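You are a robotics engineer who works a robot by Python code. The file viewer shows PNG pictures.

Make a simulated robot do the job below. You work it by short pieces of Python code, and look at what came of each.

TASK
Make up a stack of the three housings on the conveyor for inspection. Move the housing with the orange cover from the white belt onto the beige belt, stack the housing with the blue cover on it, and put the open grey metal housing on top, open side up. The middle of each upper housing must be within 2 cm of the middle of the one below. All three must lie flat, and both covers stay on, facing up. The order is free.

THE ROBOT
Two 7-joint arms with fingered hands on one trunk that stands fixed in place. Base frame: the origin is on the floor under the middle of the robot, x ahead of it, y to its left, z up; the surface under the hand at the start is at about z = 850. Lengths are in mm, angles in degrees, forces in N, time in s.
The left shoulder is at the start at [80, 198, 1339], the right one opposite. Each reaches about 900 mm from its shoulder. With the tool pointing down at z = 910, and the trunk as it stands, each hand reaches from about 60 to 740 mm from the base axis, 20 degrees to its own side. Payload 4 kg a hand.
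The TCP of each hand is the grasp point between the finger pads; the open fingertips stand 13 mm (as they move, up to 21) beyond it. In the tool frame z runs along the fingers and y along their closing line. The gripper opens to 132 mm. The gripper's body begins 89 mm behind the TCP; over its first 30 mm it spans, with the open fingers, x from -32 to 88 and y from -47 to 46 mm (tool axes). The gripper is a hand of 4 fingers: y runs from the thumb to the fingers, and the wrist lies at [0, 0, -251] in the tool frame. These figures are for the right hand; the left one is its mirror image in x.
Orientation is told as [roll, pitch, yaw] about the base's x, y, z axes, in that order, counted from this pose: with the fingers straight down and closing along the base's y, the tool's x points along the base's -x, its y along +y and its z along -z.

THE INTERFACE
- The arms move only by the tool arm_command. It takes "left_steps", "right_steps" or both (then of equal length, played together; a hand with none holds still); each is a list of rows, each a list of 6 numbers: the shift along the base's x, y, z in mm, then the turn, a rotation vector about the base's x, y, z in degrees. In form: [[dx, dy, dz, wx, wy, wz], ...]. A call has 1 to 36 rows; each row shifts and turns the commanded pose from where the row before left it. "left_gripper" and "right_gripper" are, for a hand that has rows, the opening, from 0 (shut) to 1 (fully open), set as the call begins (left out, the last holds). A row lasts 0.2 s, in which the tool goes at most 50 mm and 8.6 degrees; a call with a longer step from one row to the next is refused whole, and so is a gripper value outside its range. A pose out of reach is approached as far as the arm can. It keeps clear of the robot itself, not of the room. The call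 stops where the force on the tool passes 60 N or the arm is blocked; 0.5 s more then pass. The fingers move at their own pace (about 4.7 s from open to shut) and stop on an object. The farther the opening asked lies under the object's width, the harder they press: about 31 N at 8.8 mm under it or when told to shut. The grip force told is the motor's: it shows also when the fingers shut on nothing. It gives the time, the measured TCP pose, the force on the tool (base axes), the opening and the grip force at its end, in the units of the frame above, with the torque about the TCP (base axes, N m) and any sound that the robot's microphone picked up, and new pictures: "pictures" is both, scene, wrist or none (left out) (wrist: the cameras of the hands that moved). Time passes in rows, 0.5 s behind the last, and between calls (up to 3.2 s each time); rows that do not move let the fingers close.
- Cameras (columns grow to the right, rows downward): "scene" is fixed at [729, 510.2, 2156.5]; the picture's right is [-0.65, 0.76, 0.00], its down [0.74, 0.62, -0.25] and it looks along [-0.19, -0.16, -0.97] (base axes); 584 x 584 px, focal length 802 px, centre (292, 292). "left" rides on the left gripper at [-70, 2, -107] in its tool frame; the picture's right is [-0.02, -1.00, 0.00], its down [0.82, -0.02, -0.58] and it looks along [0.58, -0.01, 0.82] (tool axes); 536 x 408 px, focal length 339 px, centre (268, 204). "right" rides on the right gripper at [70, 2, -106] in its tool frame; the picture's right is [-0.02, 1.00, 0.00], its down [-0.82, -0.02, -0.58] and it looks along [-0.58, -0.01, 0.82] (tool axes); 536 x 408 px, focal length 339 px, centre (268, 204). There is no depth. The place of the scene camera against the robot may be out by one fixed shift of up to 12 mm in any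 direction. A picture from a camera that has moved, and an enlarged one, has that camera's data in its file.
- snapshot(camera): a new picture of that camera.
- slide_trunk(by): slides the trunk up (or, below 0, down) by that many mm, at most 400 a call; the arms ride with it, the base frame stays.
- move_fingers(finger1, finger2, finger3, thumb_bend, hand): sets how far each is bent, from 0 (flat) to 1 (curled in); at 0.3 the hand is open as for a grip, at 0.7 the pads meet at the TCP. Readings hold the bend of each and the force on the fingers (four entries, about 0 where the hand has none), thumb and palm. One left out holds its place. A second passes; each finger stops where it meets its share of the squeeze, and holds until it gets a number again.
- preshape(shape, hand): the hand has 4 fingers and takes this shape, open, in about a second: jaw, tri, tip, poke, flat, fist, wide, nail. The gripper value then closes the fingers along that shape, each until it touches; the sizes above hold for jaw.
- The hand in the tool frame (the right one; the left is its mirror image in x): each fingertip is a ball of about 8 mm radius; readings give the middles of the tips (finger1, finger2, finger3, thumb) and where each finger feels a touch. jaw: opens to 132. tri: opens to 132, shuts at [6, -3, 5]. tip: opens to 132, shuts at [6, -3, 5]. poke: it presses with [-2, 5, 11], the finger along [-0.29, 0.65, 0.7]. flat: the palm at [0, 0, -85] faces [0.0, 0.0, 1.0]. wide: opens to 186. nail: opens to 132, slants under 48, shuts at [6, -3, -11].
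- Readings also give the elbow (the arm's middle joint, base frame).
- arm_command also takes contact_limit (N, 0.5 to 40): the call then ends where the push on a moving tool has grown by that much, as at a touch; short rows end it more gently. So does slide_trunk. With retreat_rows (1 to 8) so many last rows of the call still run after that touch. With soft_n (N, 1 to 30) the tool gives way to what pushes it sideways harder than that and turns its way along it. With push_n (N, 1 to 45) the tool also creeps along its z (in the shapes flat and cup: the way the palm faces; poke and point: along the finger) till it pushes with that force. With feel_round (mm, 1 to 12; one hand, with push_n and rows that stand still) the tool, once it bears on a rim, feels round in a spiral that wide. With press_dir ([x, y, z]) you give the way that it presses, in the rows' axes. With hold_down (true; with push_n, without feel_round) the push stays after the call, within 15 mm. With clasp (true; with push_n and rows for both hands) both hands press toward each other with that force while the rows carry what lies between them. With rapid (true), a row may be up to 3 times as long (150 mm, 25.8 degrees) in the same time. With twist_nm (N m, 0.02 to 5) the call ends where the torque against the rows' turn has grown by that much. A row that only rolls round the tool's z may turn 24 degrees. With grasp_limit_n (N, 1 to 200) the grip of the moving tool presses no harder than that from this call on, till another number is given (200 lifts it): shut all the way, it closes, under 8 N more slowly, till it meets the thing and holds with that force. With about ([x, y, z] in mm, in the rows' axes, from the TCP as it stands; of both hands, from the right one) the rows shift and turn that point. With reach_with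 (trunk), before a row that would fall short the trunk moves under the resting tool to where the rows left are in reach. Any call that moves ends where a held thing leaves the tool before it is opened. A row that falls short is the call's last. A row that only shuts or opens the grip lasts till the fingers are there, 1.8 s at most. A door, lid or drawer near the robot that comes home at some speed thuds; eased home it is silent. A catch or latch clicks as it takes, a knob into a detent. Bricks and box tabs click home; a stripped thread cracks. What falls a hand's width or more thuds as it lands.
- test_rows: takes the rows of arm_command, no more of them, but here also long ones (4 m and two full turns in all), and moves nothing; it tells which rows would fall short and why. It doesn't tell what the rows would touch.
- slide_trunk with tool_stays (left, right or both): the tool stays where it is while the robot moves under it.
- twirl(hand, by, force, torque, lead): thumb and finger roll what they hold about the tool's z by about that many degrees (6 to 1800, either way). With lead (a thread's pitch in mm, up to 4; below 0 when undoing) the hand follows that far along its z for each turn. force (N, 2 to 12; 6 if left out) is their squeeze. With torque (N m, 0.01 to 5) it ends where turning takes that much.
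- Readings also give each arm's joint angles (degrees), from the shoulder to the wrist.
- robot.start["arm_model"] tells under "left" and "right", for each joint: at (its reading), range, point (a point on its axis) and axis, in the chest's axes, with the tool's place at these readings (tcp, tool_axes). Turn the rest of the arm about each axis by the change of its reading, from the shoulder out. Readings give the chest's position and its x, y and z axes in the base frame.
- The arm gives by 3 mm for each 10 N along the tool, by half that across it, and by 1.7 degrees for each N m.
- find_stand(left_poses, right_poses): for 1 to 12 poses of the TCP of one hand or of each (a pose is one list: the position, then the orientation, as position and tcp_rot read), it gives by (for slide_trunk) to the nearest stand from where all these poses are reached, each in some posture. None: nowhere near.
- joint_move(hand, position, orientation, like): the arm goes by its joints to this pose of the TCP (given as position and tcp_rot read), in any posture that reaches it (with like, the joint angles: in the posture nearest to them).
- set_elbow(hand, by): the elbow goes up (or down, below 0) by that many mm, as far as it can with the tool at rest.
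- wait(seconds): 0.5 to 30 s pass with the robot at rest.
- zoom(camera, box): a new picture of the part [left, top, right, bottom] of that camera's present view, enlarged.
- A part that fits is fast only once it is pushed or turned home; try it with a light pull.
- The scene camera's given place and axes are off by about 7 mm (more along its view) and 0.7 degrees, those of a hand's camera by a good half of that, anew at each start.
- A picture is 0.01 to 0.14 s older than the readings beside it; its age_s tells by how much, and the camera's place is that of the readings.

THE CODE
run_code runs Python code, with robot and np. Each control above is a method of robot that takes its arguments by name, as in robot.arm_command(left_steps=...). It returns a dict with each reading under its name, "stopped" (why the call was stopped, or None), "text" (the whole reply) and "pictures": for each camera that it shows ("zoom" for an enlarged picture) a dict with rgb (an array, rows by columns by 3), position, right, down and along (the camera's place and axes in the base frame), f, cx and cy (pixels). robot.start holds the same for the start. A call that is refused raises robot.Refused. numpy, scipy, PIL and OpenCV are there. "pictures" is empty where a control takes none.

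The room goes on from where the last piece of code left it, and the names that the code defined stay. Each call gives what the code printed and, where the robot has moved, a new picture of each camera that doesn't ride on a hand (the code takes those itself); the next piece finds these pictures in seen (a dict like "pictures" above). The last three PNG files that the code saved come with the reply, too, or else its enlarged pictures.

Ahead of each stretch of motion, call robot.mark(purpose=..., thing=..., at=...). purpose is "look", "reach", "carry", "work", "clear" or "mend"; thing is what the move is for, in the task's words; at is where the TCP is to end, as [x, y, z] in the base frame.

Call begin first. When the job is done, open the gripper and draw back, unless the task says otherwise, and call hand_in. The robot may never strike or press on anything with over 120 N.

Request:
begin()

```text
The code runs in /workdir/runs/start0.
clock: 0.0
left_position: [375.8, 513.4, 1005.6]
left_tcp_rot: [-0.1, 0.1, 0.0]
left_ft_force: [-0.1, -0.4, 0.0]
left_torque: [-0.02, 0.0, 0.03]
left_grip_width: 131.9
left_gripper_force: 0.0
left_shape: jaw
left_bend: [0.3, 0.3, 0.3, 0.3]
left_finger forces: [0.0, 0.0, 0.0, 0.0, 0.1, 0.1]
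left_fingertips: [[-17.3, 74.0, 4.9], [17.6, 73.5, 4.5], [17.7, -74.4, 5.1], [-18.3, -74.1, 5.2]]
left_joint angles: [47.1, -9.3, 78.3, 49.1, 105.7, 164.0, 148.6]
left_elbow: [176.5, 305.7, 1148.2]
right_position: [625.8, 117.6, 1077.4]
right_tcp_rot: [0.0, 0.0, -0.1]
right_ft_force: [0.1, 0.2, -0.4]
right_torque: [0.0, 0.02, 0.02]
right_grip_width: 131.9
right_gripper_force: 0.0
right_shape: jaw
right_bend: [0.3, 0.3, 0.3, 0.3]
right_finger forces: [0.1, 0.0, 0.0, 0.1, 0.0, 0.0]
right_fingertips: [[17.7, 74.0, 4.4], [-18.4, 73.4, 5.6], [-18.0, -74.7, 5.6], [18.7, -73.9, 4.8]]
right_joint angles: [-30.0, 68.1, 4.8, 36.8, 125.1, 141.3, 65.1]
right_elbow: [361.1, -30.6, 1261.5]
trunk travel left (down, up): [-749.0, 91.0]
chest position: [4.0, 2.1, 1339.4]
chest axes: [[1.0, -0.0002, -0.0027], [0.0002, 1.0, -0.0019], [0.0027, 0.0019, 1.0]]
at 0 s; pictures: scene
```

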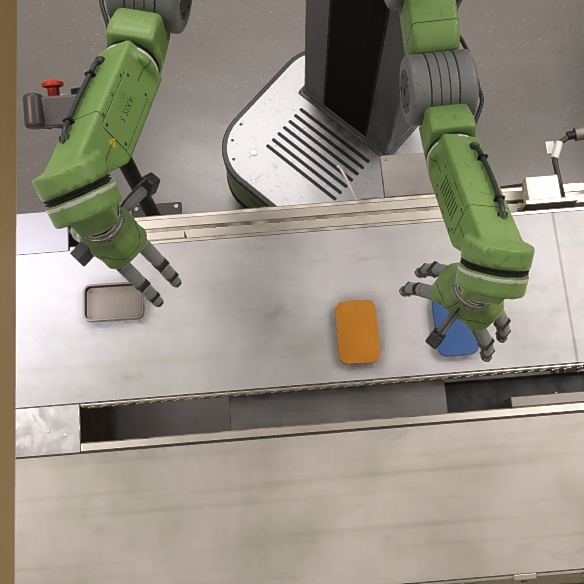

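```python
from PIL import Image
import json
print(robot.start.keys())
S=robot.start['pictures']['scene']
print({k:v for k,v in S.items() if k!='rgb'})
L=robot.snapshot(camera='left')['pictures']['left']
R=robot.snapshot(camera='right')['pictures']['right']
for c in (L,R): print({k:v for k,v in c.items() if k!='rgb'})
Image.fromarray(S['rgb']).resize((1168,1168),Image.LANCZOS).save('s.png')
Image.fromarray(L['rgb']).resize((1072,816),Image.LANCZOS).save('l.png')
Image.fromarray(R['rgb']).resize((1072,816),Image.LANCZOS).save('r.png')
print(robot.start['arm_model'])
```

```text
dict_keys(['stopped', 'text', 'clock', 'left_position', 'left_tcp_rot', 'left_ft_force', 'left_torque', 'left_grip_width', 'left_gripper_force', 'left_shape', 'left_bend', 'left_finger forces', 'left_fingertips', 'left_joint angles', 'left_elbow', 'right_position', 'right_tcp_rot', 'right_ft_force', 'right_torque', 'right_grip_width', 'right_gripper_force', 'right_shape', 'right_bend', 'right_finger forces', 'right_fingertips', 'right_joint angles', 'right_elbow', 'trunk travel left (down, up)', 'chest position', 'chest axes', 'pictures', 'arm_model'])
{'position': array([ 729. ,  510.2, 2156.5]), 'right': array([-0.6452,  0.764 ,  0.    ]), 'down': array([ 0.74  ,  0.6249, -0.2489]), 'along': array([-0.1901, -0.1606, -0.9685]), 'f': 802.3, 'cx': 292.0, 'cy': 292.0, 'age_s': 0.048}
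{'position': array([ 443.9,  514.5, 1112.9]), 'right': array([ 2.420e-02, -9.997e-01,  9.000e-04]), 'down': array([-0.8152, -0.0191,  0.579 ]), 'along': array([-0.5788, -0.0147, -0.8153]), 'f': 338.7, 'cx': 268.0, 'cy': 204.0, 'age_s': 0.015}
{'position': array([ 556.5,  119.8, 1184.5]), 'right': array([0.0272, 0.9997, 0.0023]), 'down': array([ 0.8168, -0.0235,  0.5765]), 'along': array([ 0.5764, -0.0138, -0.8171]), 'f': 338.7, 'cx': 268.0, 'cy': 204.0, 'age_s': 0.043}
{'left': {'at': [47.14, -9.26, 78.34, 49.09, 105.74, 164.0, 148.57], 'range': [[-107.0, 107.0], [-66.0, 124.0], [-26.0, 95.0], [2.0, 147.0], [-164.0, 164.0], [-164.0, 164.0], [-172.0, 172.0]], 'point': [[76.1, 194.9, 100.8], [76.4, 195.0, 0.7], [58.5, 175.5, -165.1], [174.0, 300.0, -190.9], [244.1, 375.5, -176.2], [368.2, 509.4, -77.7], [368.5, 509.6, -147.7]], 'axis': [[-0.0027, -0.0019, 1.0], [0.733, -0.6802, 0.0007], [0.733, -0.6802, 0.0007], [0.733, -0.6802, 0.0007], [-0.5984, -0.6453, -0.4749], [-0.7411, -0.4528, 0.4958], [-0.0043, -0.0027, 1.0]], 'slides': [False, False, False, False, False, False, False], 'tcp': [369.3, 510.1, -329.0], 'tool_axes': [[-1.0, 0.0002, -0.0043], [0.0002, 1.0, 0.0027], [0.0043, 0.0027, -1.0]]}, 'right': {'at': [-30.05, 68.12, 4.83, 36.79, 125.09, 141.34, 65.15], 'range': [[-107.0, 107.0], [-66.0, 124.0], [-26.0, 95.0], [2.0, 147.0], [-164.0, 164.0], [-164.0, 164.0], [-172.0, 172.0]], 'point': [[76.1, -200.2, 100.0], [76.4, -200.0, 0.0], [211.5, -121.9, -62.1], [359.7, -36.2, -76.3], [449.7, 15.9, -76.9], [618.6, 113.6, -6.2], [618.9, 113.9, -76.2]], 'axis': [[0.0027, 0.0019, -1.0], [0.5007, -0.8656, -0.0003], [0.5007, -0.8656, -0.0003], [0.5007, -0.8656, -0.0003], [0.8138, 0.4706, 0.3408], [0.3668, 0.7873, -0.4955], [0.0046, 0.0037, -1.0]], 'slides': [False, False, False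, False, False, False, False], 'tcp': [619.8, 114.5, -257.5], 'tool_axes': [[-1.0, 0.0008, -0.0046], [0.0007, 1.0, 0.0037], [0.0046, 0.0037, -1.0]]}}
at 0 s; pictures: s.png, l.png, r.png
```

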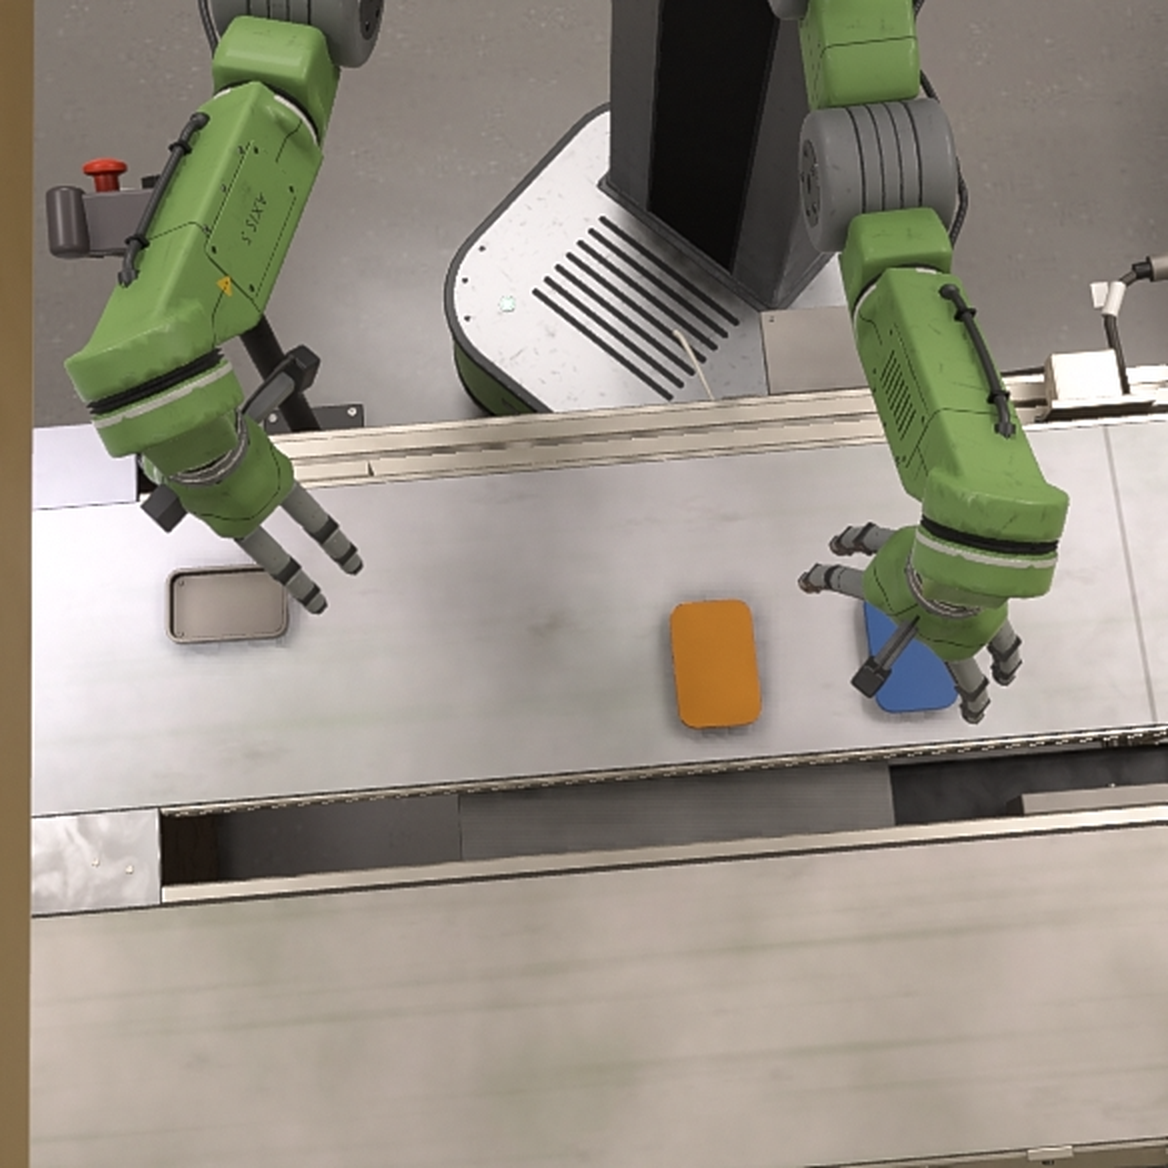

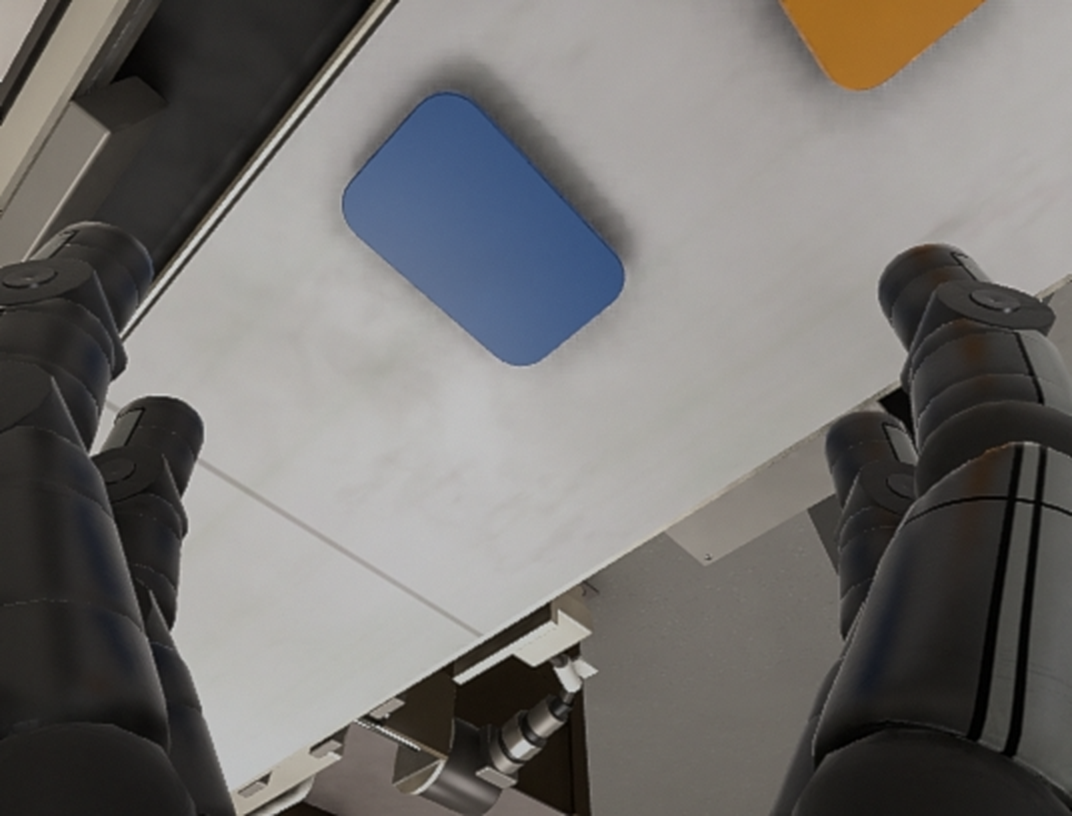

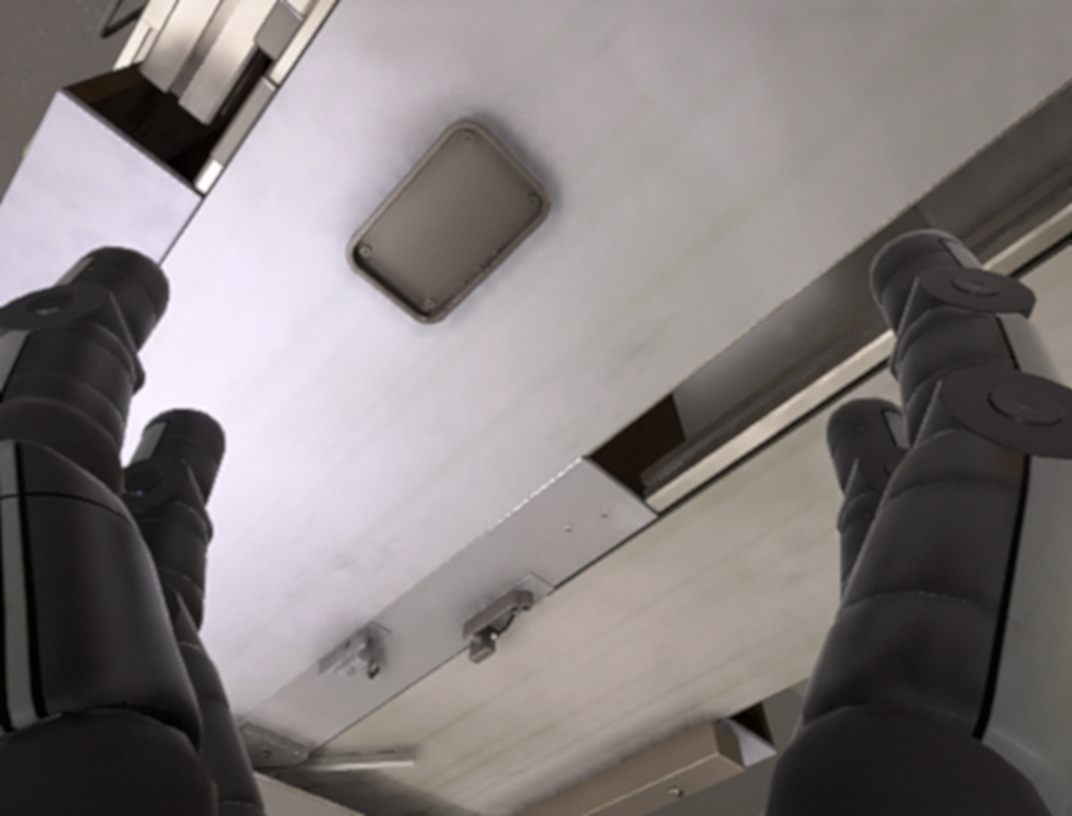

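```python
Z={}
for n,b in dict(o=[310,283,408,381],b=[405,275,503,373],g=[65,253,163,351]).items():
    r=robot.zoom(camera='scene',box=b)
    Z[n]=r['pictures']['zoom']
    print(n,Z[n]['rgb'].shape,{k:v for k,v in Z[n].items() if k!='rgb'})
    Image.fromarray(Z[n]['rgb']).save(f'z{n}.png')
```

```text
o (584, 584, 3) {'position': array([ 729. ,  510.2, 2156.5]), 'right': array([-0.6452,  0.764 ,  0.    ]), 'down': array([ 0.74  ,  0.6249, -0.2489]), 'along': array([-0.1901, -0.1606, -0.9685]), 'f': 4780.8, 'cx': -107.3, 'cy': 53.6, 'age_s': 0.048}
b (584, 584, 3) {'position': array([ 729. ,  510.2, 2156.5]), 'right': array([-0.6452,  0.764 ,  0.    ]), 'down': array([ 0.74  ,  0.6249, -0.2489]), 'along': array([-0.1901, -0.1606, -0.9685]), 'f': 4780.8, 'cx': -673.4, 'cy': 101.3, 'age_s': 0.048}
g (584, 584, 3) {'position': array([ 729. ,  510.2, 2156.5]), 'right': array([-0.6452,  0.764 ,  0.    ]), 'down': array([ 0.74  ,  0.6249, -0.2489]), 'along': array([-0.1901, -0.1606, -0.9685]), 'f': 4780.8, 'cx': 1352.7, 'cy': 232.4, 'age_s': 0.048}
at 0 s; pictures: zo.png, zb.png, zg.png
```

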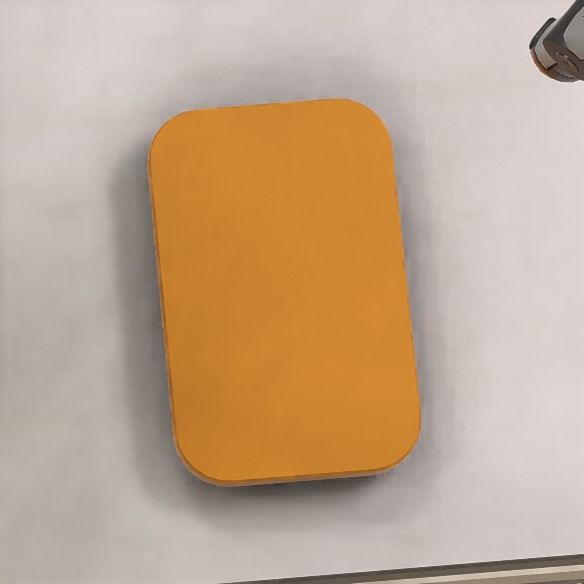

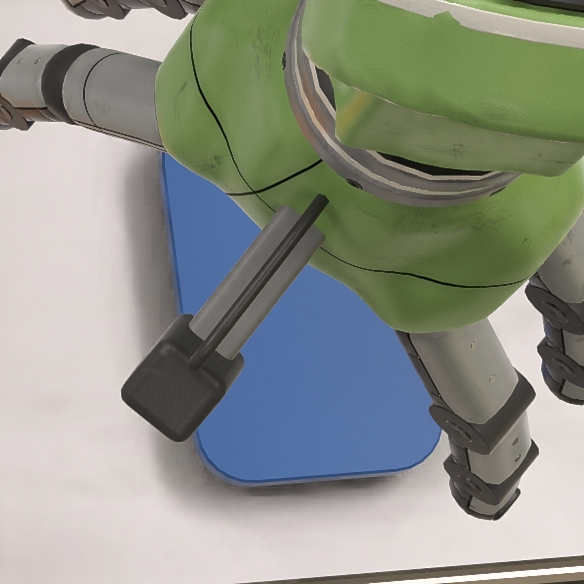

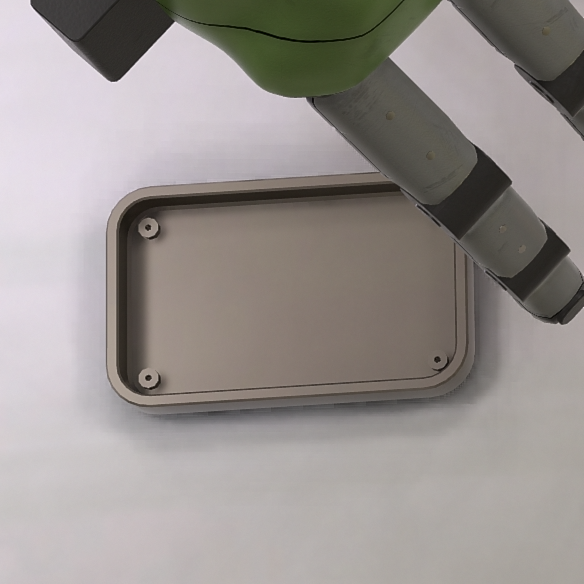

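```python
ZL={}
r=robot.zoom(camera='left',box=[150,25,335,200]); ZL['b']=r['pictures']['zoom']
r=robot.zoom(camera='left',box=[370,0,520,110]); ZL['o']=r['pictures']['zoom']
r=robot.zoom(camera='right',box=[160,45,290,175]); ZL['g']=r['pictures']['zoom']
for n in ZL:
    print(n,ZL[n]['rgb'].shape,{k:v for k,v in ZL[n].items() if k!='rgb'})
    Image.fromarray(ZL[n]['rgb']).save(f'zl{n}.png')
def ray(c,u,v):
    d=np.array(c['along'])+np.array(c['right'])*(u-c['cx'])/c['f']+np.array(c['down'])*(v-c['cy'])/c['f']
    return np.array(c['position'],float),d/np.linalg.norm(d)
def onz(c,u,v,z):
    p,d=ray(c,u,v); return p+d*(z-p[2])/d[2]
def proj(c,P):
    q=np.array(P,float)-c['position']; z=q@c['along']
    return np.stack([c['cx']+c['f']*(q@c['right'])/z,c['cy']+c['f']*(q@c['down'])/z],-1)
def tri(*obs):
    A=np.zeros((3,3));b=np.zeros(3)
    rs=[ray(*o) for o in obs]
    for p,d in rs:
        M=np.eye(3)-np.outer(d,d);A+=M;b+=M@p
    X=np.linalg.solve(A,b)
    return X,[float(np.linalg.norm(np.cross(X-p,d))) for p,d in rs]
np.set_printoptions(precision=1,suppress=True)
```

```text
b (408, 536, 3) {'position': array([ 443.9,  514.5, 1112.9]), 'right': array([ 2.420e-02, -9.997e-01,  9.000e-04]), 'down': array([-0.8152, -0.0191,  0.579 ]), 'along': array([-0.5788, -0.0147, -0.8153]), 'f': 789.7, 'cx': 327.5, 'cy': 417.3, 'age_s': 0.015}
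o (408, 536, 3) {'position': array([ 443.9,  514.5, 1112.9]), 'right': array([ 2.420e-02, -9.997e-01,  9.000e-04]), 'down': array([-0.8152, -0.0191,  0.579 ]), 'along': array([-0.5788, -0.0147, -0.8153]), 'f': 1210.3, 'cx': -364.5, 'cy': 729.0, 'age_s': 0.015}
g (408, 536, 3) {'position': array([ 556.5,  119.8, 1184.5]), 'right': array([0.0272, 0.9997, 0.0023]), 'down': array([ 0.8168, -0.0235,  0.5765]), 'along': array([ 0.5764, -0.0138, -0.8171]), 'f': 1063.0, 'cx': 403.0, 'cy': 499.0, 'age_s': 0.043}
at 0 s; pictures: zlb.png, zlo.png, zlg.png
```

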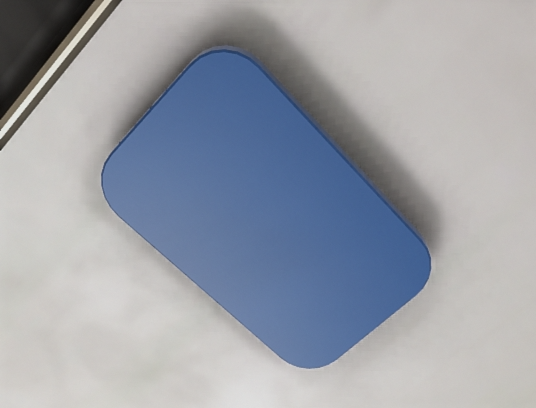

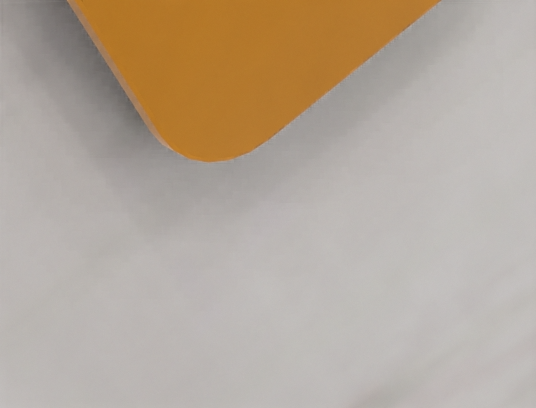

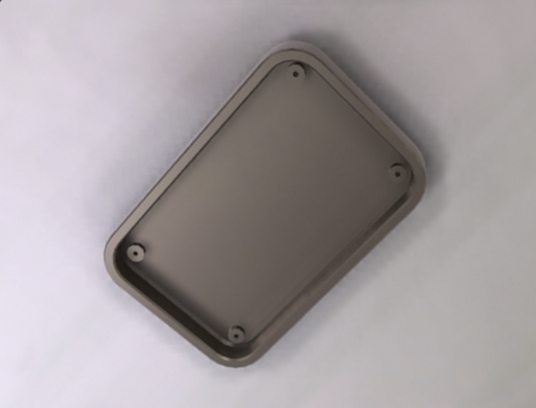

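```python
for a,b in [((148,228),(135,252)),((148,378),(236,334)),((438,359),(398,174))]:
    print('post',tri((Z['g'],*a),(ZL['g'],*b)))
for a,b in [((160,808),(584,456)),((161,903),(658,516)),((96,861),(567,528)),((129,870),(604,514)),((137,501),(204,196))]:
    print('feat',tri((S,a[0]/2,a[1]/2),(R,b[0]/2,b[1]/2)))
for a,b in [((1104,424),(481,636)),((772,319),(707,556))]:
    print('featL',tri((S,a[0]/2,a[1]/2),(L,b[0]/2,b[1]/2)))
import cv2
def ortho(c,z,x0,x1,y0,y1,s=1.0):
    # image: up=+x, left=+y
    xs=np.arange(x1,x0,-1/s); ys=np.arange(y1,y0,-1/s)
    X,Y=np.meshgrid(xs,ys,indexing='ij')
    P=np.stack([X,Y,np.full_like(X,z)],-1)
    uv=proj(c,P).astype(np.float32)
    dep=(P-c['position'])@c['along']
    uv[dep<=0]=-10
    return cv2.remap(c['rgb'],uv[...,0]-.5,uv[...,1]-.5,cv2.INTER_CUBIC)
def grid(im,x0,x1,y0,y1,s,st=100):
    im=im.copy()
    for x in range(int(np.ceil(x0/st)*st),int(x1),st):
        r=int((x1-x)*s); cv2.line(im,(0,r),(im.shape[1],r),(255,0,0),1); cv2.putText(im,str(x),(2,r-2),0,0.4,(255,255,0),1)
    for y in range(int(np.ceil(y0/st)*st),int(y1),st):
        r=int((y1-y)*s); cv2.line(im,(r,0),(r,im.shape[0]),(255,0,0),1); cv2.putText(im,str(y),(r+2,12),0,0.4,(255,255,0),1)
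    return im
box=(0,1100,-200,900)
for n,c in (('s',S),('l',L),('r',R)):
    Image.fromarray(grid(ortho(c,850,*box,0.9),*box,0.9)).save(f'o{n}.png')
```

```text
post (array([691.2,  29.1, 845.2]), [2.0637236165132116, 2.0637236165131845])
post (array([722.9,  58.9, 843.9]), [1.9873594011328957, 1.9873594011330142])
post (array([667. , 117.7, 844. ]), [2.235025310333356, 2.235025310333215])
feat (array([839.9, 146.3, 837.2]), [2.0348631922255667, 2.034863192225521])
feat (array([895. , 199.7, 837.8]), [2.717743430614885, 2.7177434306148376])
feat (array([904.5, 135.8, 838.3]), [2.897296437239697, 2.897296437239809])
feat (array([892.5, 161.5, 837.4]), [2.535987569383269, 2.5359875693833893])
feat (array([661.9, -49. , 842.4]), [1.1491758788484097, 1.1491758788482225])
featL (array([ 69.6, 542.7, 841.2]), [1.9089033854592499, 1.9089033854590118])
featL (array([155.7, 332.4, 833. ]), [73.51354420586992, 73.51354420586993])
at 0 s; pictures: os.png, ol.png, or.png
```

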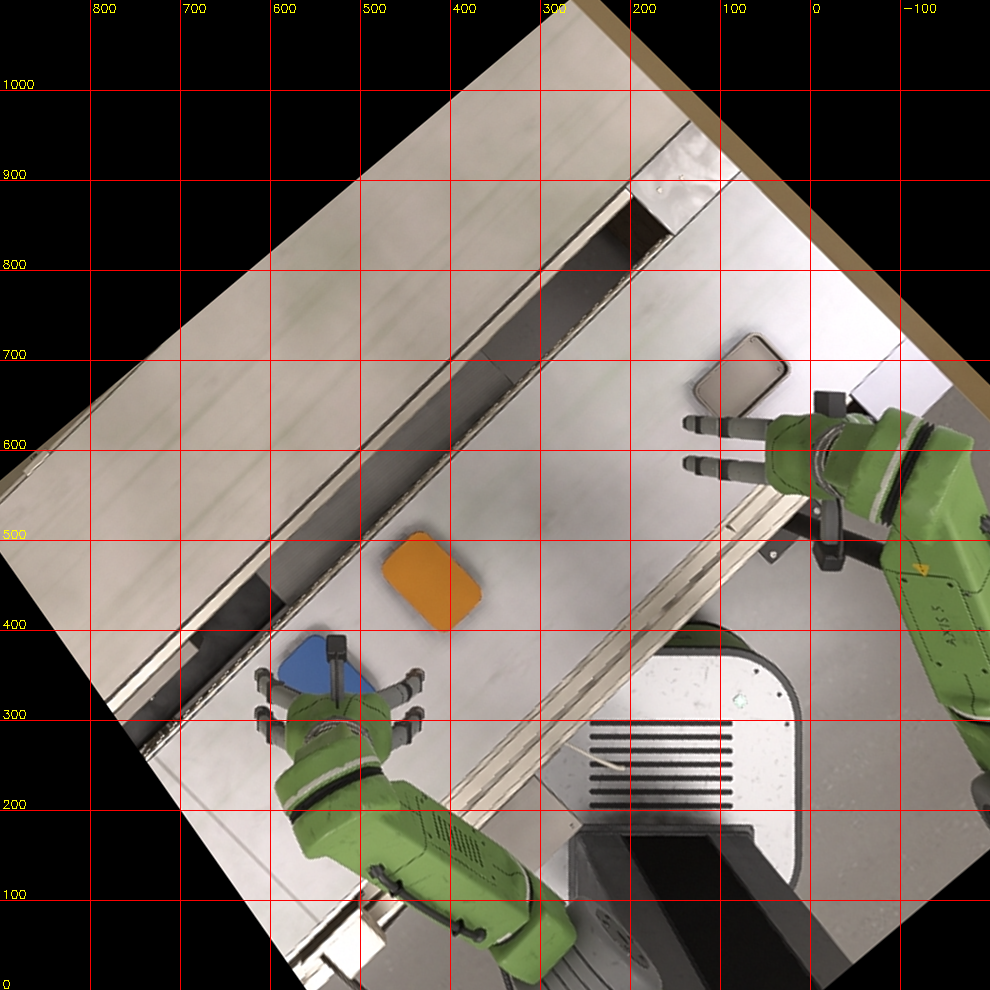

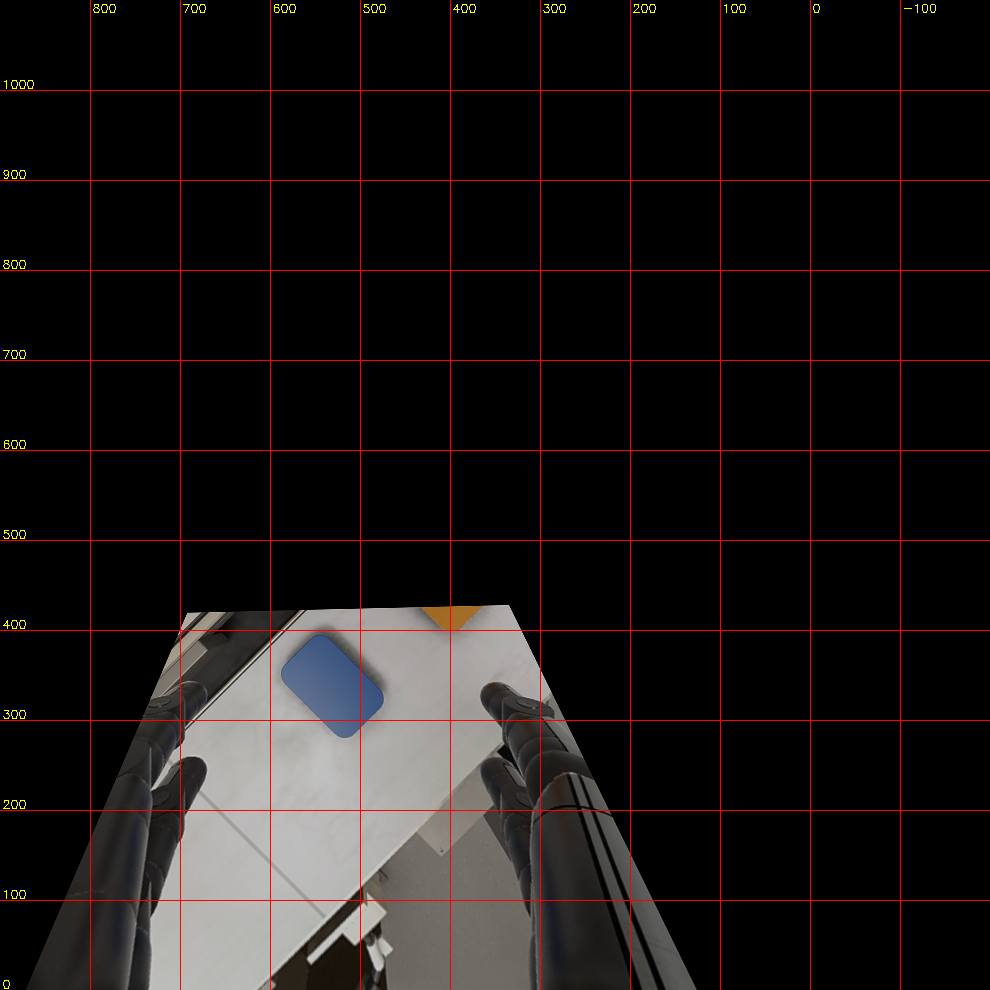

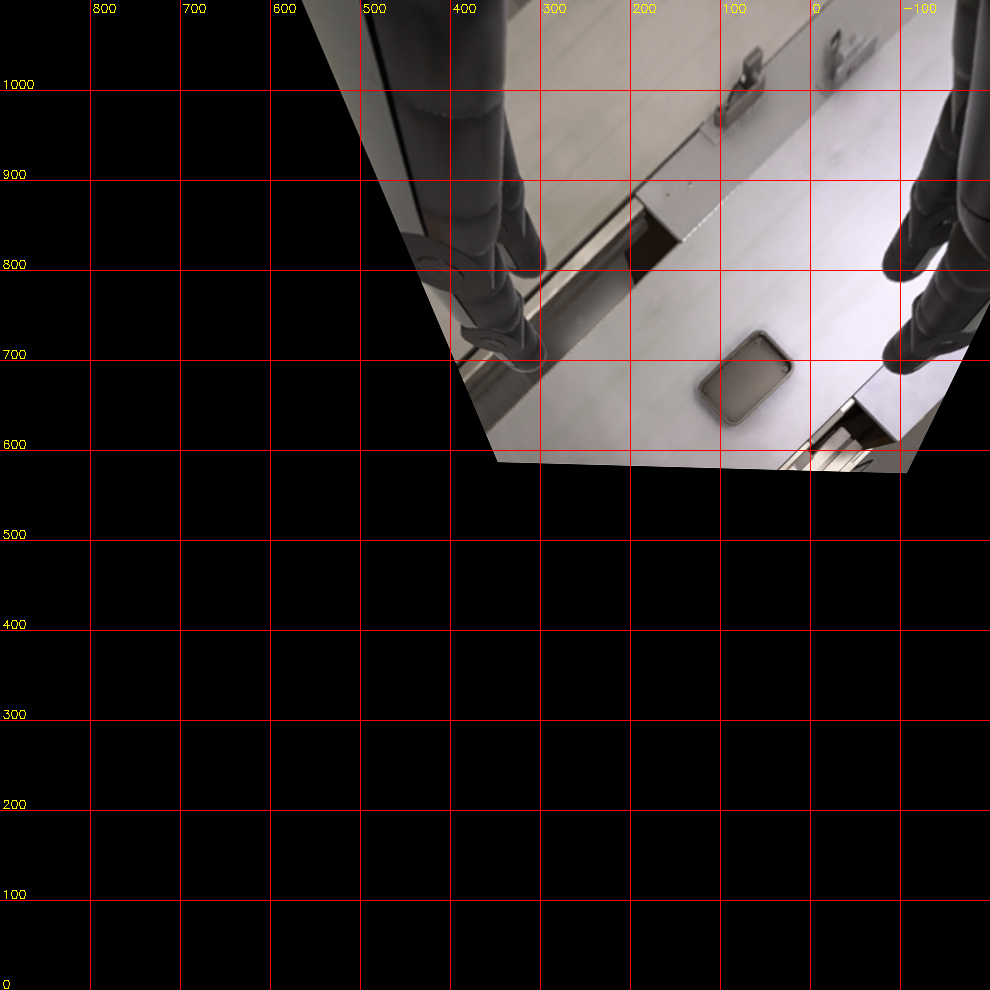

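```python
p0=np.array(robot.start['left_position'])
def rowsto(pts,p=p0,yaw=0):
    rows=[];p=np.array(p,float)
    for q in pts:
        rows.append([float(x) for x in [*(np.array(q[:3])-p),0,0,q[3]-yaw]]);p=np.array(q[:3],float);yaw=q[3]
    return rows
for name,pts in dict(
 A=[(453,420,940,44),(453,420,862,44),(453,420,930,44),(615,600,930,44),(615,600,862,44),(615,600,940,44),(338,530,940,44),(338,530,862,44),(338,530,940,44),(615,600,940,44),(615,600,885,44),(615,600,960,44),(680,72,950,-46),(680,72,862,-46),(680,72,950,-46),(615,600,960,44),(615,600,905,44)],
 B=[(453,420,940,-136),(453,420,862,-136),(453,420,930,-136),(615,600,930,-136),(615,600,862,-136),(615,600,940,-136),(338,530,940,-136),(338,530,862,-136),(338,530,940,-136),(615,600,940,-136),(615,600,885,-136),(615,600,960,-136),(680,72,950,-46),(680,72,862,-46),(680,72,950,-46),(615,600,960,-136),(615,600,905,-136)]).items():
    r=robot.test_rows(left_steps=rowsto(pts))
    print(name,r['text'])
```

```text
A left hand would fall short: row 1, 2, 3, 4, 5, 6, 7, 8, 9, 10, 11, 12, 13, 14, 15, 16, 17 (row 1: joint 6, 7 at its end (1 is at the shoulder); short by 83.0 mm and 27.0 degrees; no clear posture reaches the last pose from here; it does with the tool turned by [21.0, -22.0, 0.0] degrees about the base axes; with reach_with the robot looks for a place from which the rows are in reach)
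left fingertips at the last pose, as now bent (base frame): [[574.0, 665.0, 902.0], [548.0, 640.0, 902.0], [651.0, 534.0, 902.0], [677.0, 559.0, 902.0]]
B left hand would fall short: row 4, 5, 6, 10, 11, 12, 13, 14, 15, 16, 17 (row 4: the arm is stretched; short by 42.0 mm and 0.0 degrees; no clear posture reaches the last pose from here; it does with the tool turned by [21.0, -22.0, 0.0] degrees about the base axes; with reach_with the robot looks for a place from which the rows are in reach)
left fingertips at the last pose, as now bent (base frame): [[651.0, 534.0, 902.0], [677.0, 559.0, 902.0], [574.0, 665.0, 902.0], [548.0, 640.0, 902.0]]
at 0 s; pictures: scene
```

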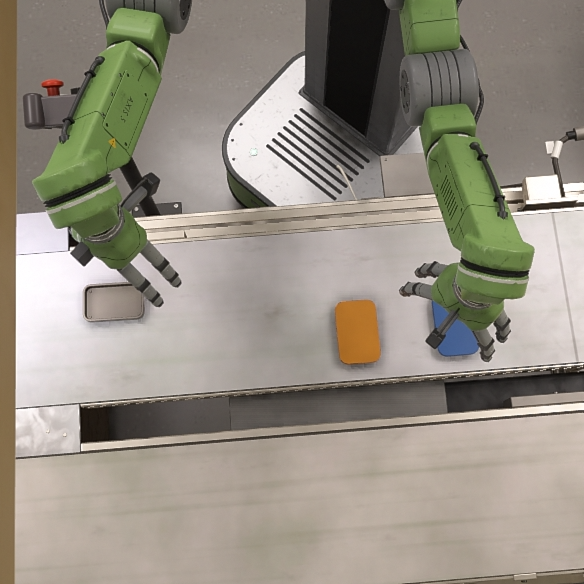

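```python
from scipy.spatial.transform import Rotation as Rot
from scipy.optimize import least_squares, minimize
AM=robot.start['arm_model']
CH=np.array(robot.start['chest position']); CA=np.array(robot.start['chest axes']).T
def fk(h,q,ch=CH,ca=CA,alljoints=False):
    m=AM[h];Rm=np.eye(3);t=np.zeros(3);pts=[]
    for i in range(7):
        p=np.array(m['point'][i]);a=np.array(m['axis'][i]);a=a/np.linalg.norm(a)
        pts.append(ch+ca@(Rm@p+t))
        Ri=Rot.from_rotvec(a*np.radians(q[i]-m['at'][i])).as_matrix()
        t=t+Rm@(p-Ri@p);Rm=Rm@Ri
    P=ch+ca@(Rm@np.array(m['tcp'])+t);A=ca@Rm@np.array(m['tool_axes']).T
    return (P,A,np.array(pts)) if alljoints else (P,A)
print(fk('left',AM['left']['at'],alljoints=True))
n=np.array([0.72,0.694,0])
for z in (860,900,950,1000,1050,1100,1150,1200):
    best=None
    for q0 in (AM['left']['at'],[44,60,5,30,120,140,0],[44,60,5,30,-120,-140,0]):
        res=minimize(lambda q:-fk('left',q)[0]@n/10,q0,bounds=AM['left']['range'],constraints=[dict(type='eq',fun=lambda q:np.r_[(fk('left',q)[0][2]-z)/10,fk('left',q)[1][:2,2]*50])],method='SLSQP',options=dict(maxiter=300))
        print(z,res.success,round(-res.fun*10,1),fk('left',res.x)[0],res.x)
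for z in (850,840):
  for uv in [(40,915),(400,886),(800,854),(1160,824)]:
    P=onz(S,uv[0]/2,uv[1]/2,z);print(z,P,round(P@n,1))
for r_ in (820,830,840,850,860,870,880,890,900):
    P=np.array([80,198,0])+n*(r_-np.array([80,198,0])@n)
    print(r_,P,robot.find_stand(left_poses=[[P[0],P[1],860,0,0,-46],[P[0],P[1],940,0,0,-46]])['text'])
```

```text
(array([ 372.5,  511.5, 1008.4]), array([[-1.,  0.,  0.],
       [ 0.,  1.,  0.],
       [-0.,  0., -1.]]), array([[  80.4,  197.2, 1439.6],
       [  80.4,  197.1, 1339.5],
       [  62.1,  177.3, 1173.8],
       [ 177.5,  301.7, 1147.5],
       [ 247.7,  377.2, 1161.8],
       [ 372.1,  511.3, 1259.7],
       [ 372.2,  511.3, 1189.7]]))
860 True 800.0 [516.2 617.2 860. ] [ 44.   69.3 -12.1  18.8 153.1  90.7 148.6]
860 True 800.0 [516.2 617.2 860. ] [ 44.   69.3 -12.1  18.8 153.1  90.7  -0. ]
860 False 430.0 [ 174.   439.1 1049.4] [  68.8    0.1  -12.1   68.  -105.6 -164.   134.2]
900 True 813.6 [526.  626.7 900. ] [ 44.   73.1 -12.1  18.8 151.1  95.6 148.6]
900 True 813.6 [526.  626.7 900. ] [ 44.   73.1 -12.1  18.8 151.1  95.6  -0. ]
900 False 442.7 [ 206.7  423.4 1050.4] [  60.9    0.1  -12.1   68.2 -105.7 -164.   139.4]
950 True 826.7 [535.4 635.7 950. ] [ 44.   77.7 -12.1  18.8 148.4 101.7 148.6]
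950 True 826.6 [535.4 635.7 950. ] [ 44.   77.7 -12.1  18.8 148.4 101.7  -0. ]
950 False 451.7 [ 247.3  394.4 1053.5] [  49.8    0.1  -12.1   68.9 -105.7 -164.   141.6]
1000 True 835.6 [ 541.8  641.9 1000. ] [ 44.   82.2 -12.1  18.8 145.5 107.9 148.6]
1000 True 835.5 [ 541.8  641.9 1000. ] [ 44.   82.2 -12.3  19.  145.5 108.   -0. ]
1000 False 450.0 [ 281.1  356.7 1061.3] [  38.5    0.   -12.1   70.7 -105.7 -164.   123.4]
1050 True 840.5 [ 545.3  645.3 1050. ] [ 44.   86.6 -12.1  18.8 142.2 114.3 148.6]
1050 True 840.4 [ 545.3  645.3 1050. ] [ 44.   86.7 -12.5  19.1 142.2 114.4  -0. ]
1050 False 309.2 [   6.7  438.6 1075.3] [ 107.     0.   -12.1   73.9 -105.7 -164.     0. ]
1100 True 841.5 [ 546.1  646.  1100. ] [ 44.   91.  -12.1  18.8 138.6 120.9 148.6]
1100 True 841.5 [ 546.  646. 1100.] [ 44.   91.  -12.1  18.8 138.6 120.9  -0. ]
1100 True 572.8 [ 352.6  459.6 1100. ] [  44.    21.7  -12.1   52.3 -105.7 -164.     0. ]
1150 True 838.7 [ 544.  644. 1150.] [ 44.   95.5 -12.1  18.8 134.3 128.  148.6]
1150 True 838.6 [ 544.  644. 1150.] [ 44.   95.5 -12.1  18.8 134.3 128.   -0. ]
1150 True 658.8 [ 414.5  519.2 1150. ] [  44.    38.6  -12.1   35.4 -105.7 -164.     0. ]
1200 True 831.9 [ 539.1  639.3 1200. ] [ 44.   99.9 -12.1  18.8 129.1 135.8 148.6]
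1200 True 831.8 [ 539.1  639.3 1200. ] [ 44.   99.9 -12.1  18.8 129.1 135.8  -0. ]
1200 True 709.5 [ 451.   554.4 1200. ] [  44.    50.6  -12.1   23.4 -105.7 -164.     0. ]
850 [961.2 137.8 850. ] 787.7
850 [758.8 342.2 850. ] 783.8
850 [531.9 571.5 850. ] 779.6
850 [325.  779.3 850. ] 774.8
840 [963.  134.9 840. ] 787.0
840 [759.  340.9 840. ] 783.1
840 [530.4 572.  840. ] 778.8
840 [321.9 781.3 840. ] 774.0
820 [530.  631.7   0. ] by: None
830 [537.2 638.7   0. ] by: None
840 [544.4 645.6   0. ] by: None
850 [551.6 652.6   0. ] by: None
860 [558.8 659.5   0. ] by: None
870 [566.  666.4   0. ] by: None
880 [573.2 673.4   0. ] by: None
890 [580.4 680.3   0. ] by: None
900 [587.6 687.3   0. ] by: None
at 0 s; pictures: scene
```

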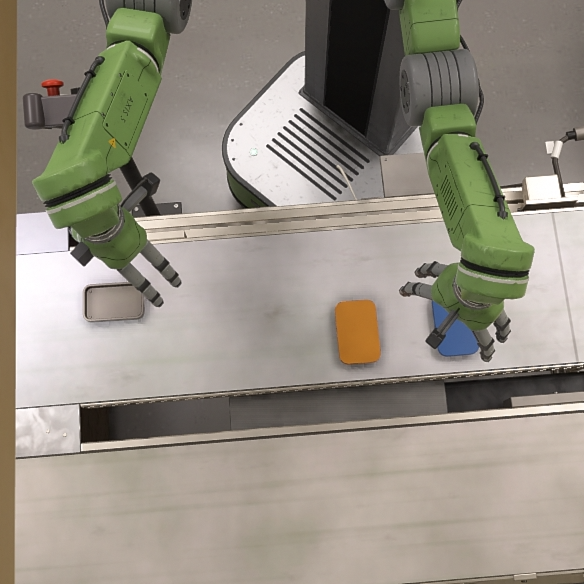

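```python
r=robot.zoom(camera='scene',box=[0,50,200,250]); Ze=r['pictures']['zoom']; Image.fromarray(Ze['rgb']).save('ze.png')
r=robot.zoom(camera='scene',box=[300,360,500,560]); Zb=r['pictures']['zoom']; Image.fromarray(Zb['rgb']).save('zbelt.png')
print('pole base',onz(S,155,215,0))
for z in (600,700,800,900,1000): print(z,onz(S,52,85,z),onz(S,95,110,z))
def Rtool(yaw,tilt=0):
    # left hand; tilt>0 leans the fingers toward tool +x (away from the camera side)
    R0=np.array([[-1,0,0],[0,1,0],[0,0,-1.]]).T
    return Rot.from_euler('z',yaw,degrees=True).as_matrix()@R0@Rot.from_euler('y',tilt,degrees=True).as_matrix()
R0=np.diag([-1.,1,-1])
def rpy(Rm): return Rot.from_matrix(Rm@R0.T).as_euler('xyz',degrees=True)
def Rof(e): return Rot.from_euler('xyz',e,degrees=True).as_matrix()@R0
print(Rtool(-136,8).round(3).tolist(),rpy(Rtool(-136,8)))
def ik(h,P,Rm,q0,dz=0):
    ch=CH+[0,0,dz];lo,hi=np.array(AM[h]['range']).T
    def f(q):
        p,A=fk(h,q,ch);return np.r_[p-P,300*Rot.from_matrix(A@Rm.T).as_rotvec(),0.01*(q-q0)]
    s=least_squares(f,np.clip(q0,lo+.01,hi-.01),bounds=(lo,hi));return s.x,np.linalg.norm(s.fun[:6])
q=np.array(AM['left']['at'])
for P,y,dz in [((440,408,1030),-136,0),((445,412,873),-136,-100),((545,645,930),-136,-100),((545,645,873),-136,-100),((330,522,940),-133,-100),((330,522,873),-133,-100),((545,645,900),-136,-100),((674,78,940),-226,-100),((674,78,873),-226,-100),((545,645,960),-136,-100)]:
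    q,e=ik('left',np.array(P,float),Rtool(y,8),q,dz);print(P,q,round(e,1),fk('left',q,CH+[0,0,dz],alljoints=True)[2][3])
q=np.array(AM['right']['at'])
for P in [(560,-150,1100),(530,-180,1100),(500,-120,1080)]:
    q,e=ik('right',np.array(P,float),Rtool(0,0),q,0);print(P,q,round(e,1),proj(S,P))
```

```text
pole base [ 384.4 -291.2    0. ]
600 [ 405.4 -437.1  600. ] [ 388.5 -326.   600. ]
700 [ 426.2 -376.3  700. ] [ 410.3 -272.2  700. ]
800 [ 447.  -315.4  800. ] [ 432.2 -218.5  800. ]
900 [ 467.7 -254.5  900. ] [ 454.1 -164.8  900. ]
1000 [ 488.5 -193.7 1000. ] [ 476.  -111.1 1000. ]
[[0.712, 0.695, 0.1], [0.688, -0.719, 0.097], [0.139, 0.0, -0.99]] [  -0.    8. -136.]
(440, 408, 1030) [ 29.2 -25.3  95.   49.1 120.5 144.4  46.6] 0.0 [ 166.3  245.  1163.3]
(445, 412, 873) [ 29.3 -24.   84.1  53.4 128.2 134.   54.3] 0.0 [ 163.3  243.7 1033.4]
(545, 645, 930) [ 44.   52.6  28.4  21.9 141.1 116.4  51.1] 0.0 [ 299.9  408.7 1146.5]
(545, 645, 873) [ 44.   51.8  21.7  23.2 145.7 107.6  55.7] 0.0 [ 298.7  407.5 1122.3]
(330, 522, 940) [ 53.  -26.3  95.   52.5 119.6 149.3  23.2] 0.0 [ 137.8  273.2 1061.6]
(330, 522, 873) [ 53.  -26.6  82.1  59.8 129.1 137.   32.6] 0.0 [ 130.8  263.9 1024. ]
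(545, 645, 900) [ 44.   51.9  23.5  25.  142.9 113.1  52.9] 0.0 [ 299.1  408.  1128.7]
(674, 78, 940) [ -9.4  38.7  47.9  20.5 140.8 125.2  10.5] 0.0 [ 351.4  152.4 1134.2]
(674, 78, 873) [ -9.4  36.   41.1  23.5 146.4 115.4  15.6] 0.0 [ 347.3  153.1 1101.3]
(545, 645, 960) [ 44.   54.2  30.5  20.8 138.8 120.6  48.8] 0.0 [ 301.3  410.  1161.8]
(560, -150, 1100) [ -5.7  12.7  90.2  13.4 111.6 157.6  27.3] 0.0 [ 18.9 102.3]
(530, -180, 1100) [ -2.3   3.8  95.   19.5 105.7 164.   18. ] 9.8 [18.9 75.9]
(500, -120, 1080) [-10.5  -6.4  95.   30.4 105.7 164.   26.2] 16.3 [66.5 92.4]
at 0 s; pictures: ze.png, zbelt.png
```

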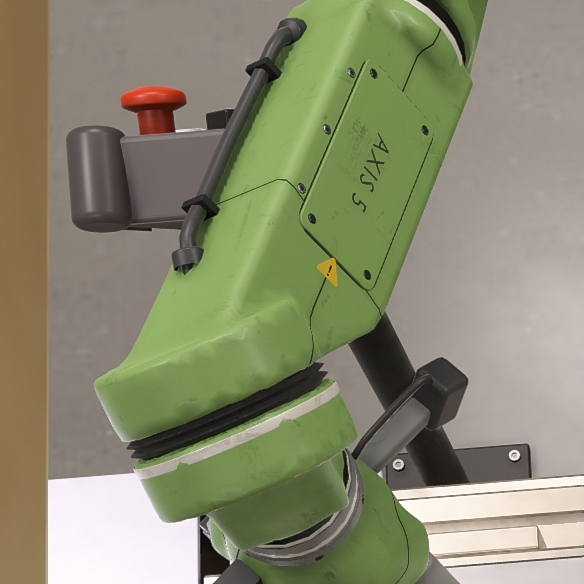

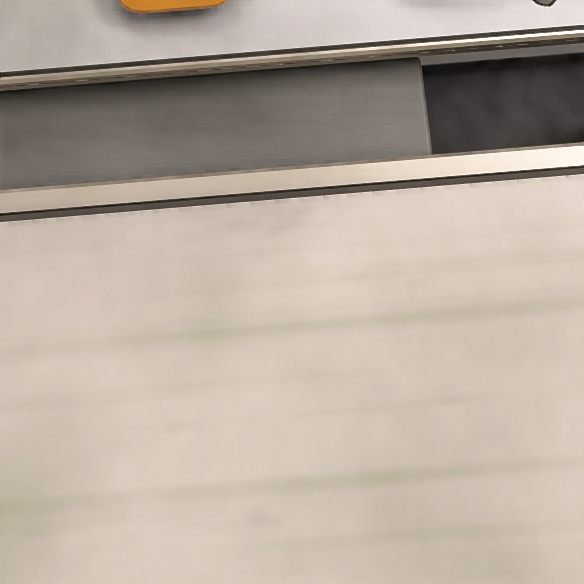

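```python
ST=dict(robot.start)
def upd(r):
    for k,v in r.items():
        if k not in('pictures',): ST[k]=v
    return r
def pose(h): return np.array(ST[h+'_position'],float),Rof(ST[h+'_tcp_rot'])
def ease(N):
    t=np.linspace(0,1,N+1); a=min(0.3,2.5/N) if N>2 else 0.5
    tt=np.linspace(0,1,2001);v=np.minimum(1,np.minimum(tt/a,(1-tt)/a));s=np.cumsum(v);s=(s-s[0])/(s[-1]-s[0])
    return np.interp(t,tt,s)
def mkrows(Ps,Rs):
    return [[float(x) for x in np.r_[Ps[i+1]-Ps[i],np.degrees(Rot.from_matrix(Rs[i+1]@Rs[i].T).as_rotvec())]] for i in range(len(Ps)-1)]
def line(h,P,Rm=None,N=8):
    p,A=pose(h);Rm=A if Rm is None else Rm;s=ease(N);w=Rot.from_matrix(Rm@A.T).as_rotvec()
    return mkrows([p+(np.array(P)-p)*k for k in s],[Rot.from_rotvec(w*k).as_matrix()@A for k in s])
def show(r,h='left'):
    print('stopped',r['stopped'],'t',r.get('clock'))
    for k in ('position','tcp_rot','ft_force','torque','grip_width','gripper_force','finger forces','fingertips','joint angles'): print(' ',k,r.get(h+'_'+k))
    print('  chest',r.get('chest position'))
lr=line('left',(440,408,1035),Rtool(-136,8),19)
rr=line('right',(600,-190,1090),Rtool(30,0),19)
print(np.abs(np.array(lr)).max(0))
t=robot.test_rows(left_steps=lr,right_steps=rr);print(t['text'])
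if 'would fall short' not in t['text']:
    robot.mark(purpose='reach',thing='housing with the orange cover',at=[440,408,1035])
    r=upd(robot.arm_command(left_steps=lr,right_steps=rr,left_gripper=0.76,pictures='both'))
    print(r['text'])
    L1=r['pictures']['left'];R1=r['pictures']['right'];S1=r['pictures']['scene'];PL1=pose('left');PR1=pose('right')
    Image.fromarray(L1['rgb']).resize((1072,816),Image.LANCZOS).save('l.png')
    Image.fromarray(R1['rgb']).resize((1072,816),Image.LANCZOS).save('r.png')
```

```text
[3.9 6.4 1.8 0.6 0.2 8.2]
every row is in reach
left fingertips at the last pose, as now bent (base frame): [[477.0, 342.0, 1030.0], [503.0, 367.0, 1035.0], [400.0, 473.0, 1035.0], [374.0, 448.0, 1030.0]]
right fingertips at the last pose, as now bent (base frame): [[545.0, -135.0, 1087.0], [576.0, -117.0, 1087.0], [650.0, -245.0, 1087.0], [619.0, -263.0, 1087.0]]
clock: 4.4
left_position: [436.8, 407.6, 1036.6]
left_tcp_rot: [0.1, 7.9, -136.1]
left_ft_force: [-0.5, 0.9, -0.8]
left_torque: [0.0, 0.0, 0.0]
left_grip_width: 97.2
left_gripper_force: 0.1
left_shape: jaw
left_bend: [0.4, 0.4, 0.4, 0.41]
left_finger forces: [0.0, 0.0, 0.0, 0.0, 0.1, 0.0]
left_fingertips: [[-18.0, 57.0, 5.2], [17.9, 58.1, 5.3], [18.6, -58.1, 5.6], [-17.9, -57.4, 5.5]]
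left_joint angles: [29.3, -22.4, 87.8, 57.6, 112.2, 154.6, 37.8]
left_elbow: [168.9, 249.4, 1150.8]
right_position: [597.6, -188.7, 1090.6]
right_tcp_rot: [0.1, 0.1, 30.0]
right_ft_force: [-0.5, -0.1, 0.2]
right_torque: [-0.05, -0.03, -0.02]
right_grip_width: 131.9
right_gripper_force: 0.0
right_shape: jaw
right_bend: [0.3, 0.3, 0.3, 0.3]
right_finger forces: [0.0, 0.0, 0.1, 0.1, 0.0, 0.0]
right_fingertips: [[17.7, 74.0, 4.4], [-18.4, 73.4, 5.6], [-18.0, -74.7, 5.6], [18.7, -73.9, 4.8]]
right_joint angles: [-0.8, 22.3, 78.9, 12.2, 118.5, 149.7, -0.7]
right_elbow: [301.2, -193.5, 1254.2]
left joints allow a turn about the tool's z of: [210.0, -140.0]
right joints allow a turn about the tool's z of: [180.0, -170.0]
trunk travel left (down, up): [-749.0, 91.0]
chest position: [2.4, 1.0, 1343.0]
chest axes: [[1.0, 0.0, -0.0021], [0.0, 1.0, -0.0006], [0.0021, 0.0006, 1.0]]
at 4 s; pictures: scene, l.png, r.png
```

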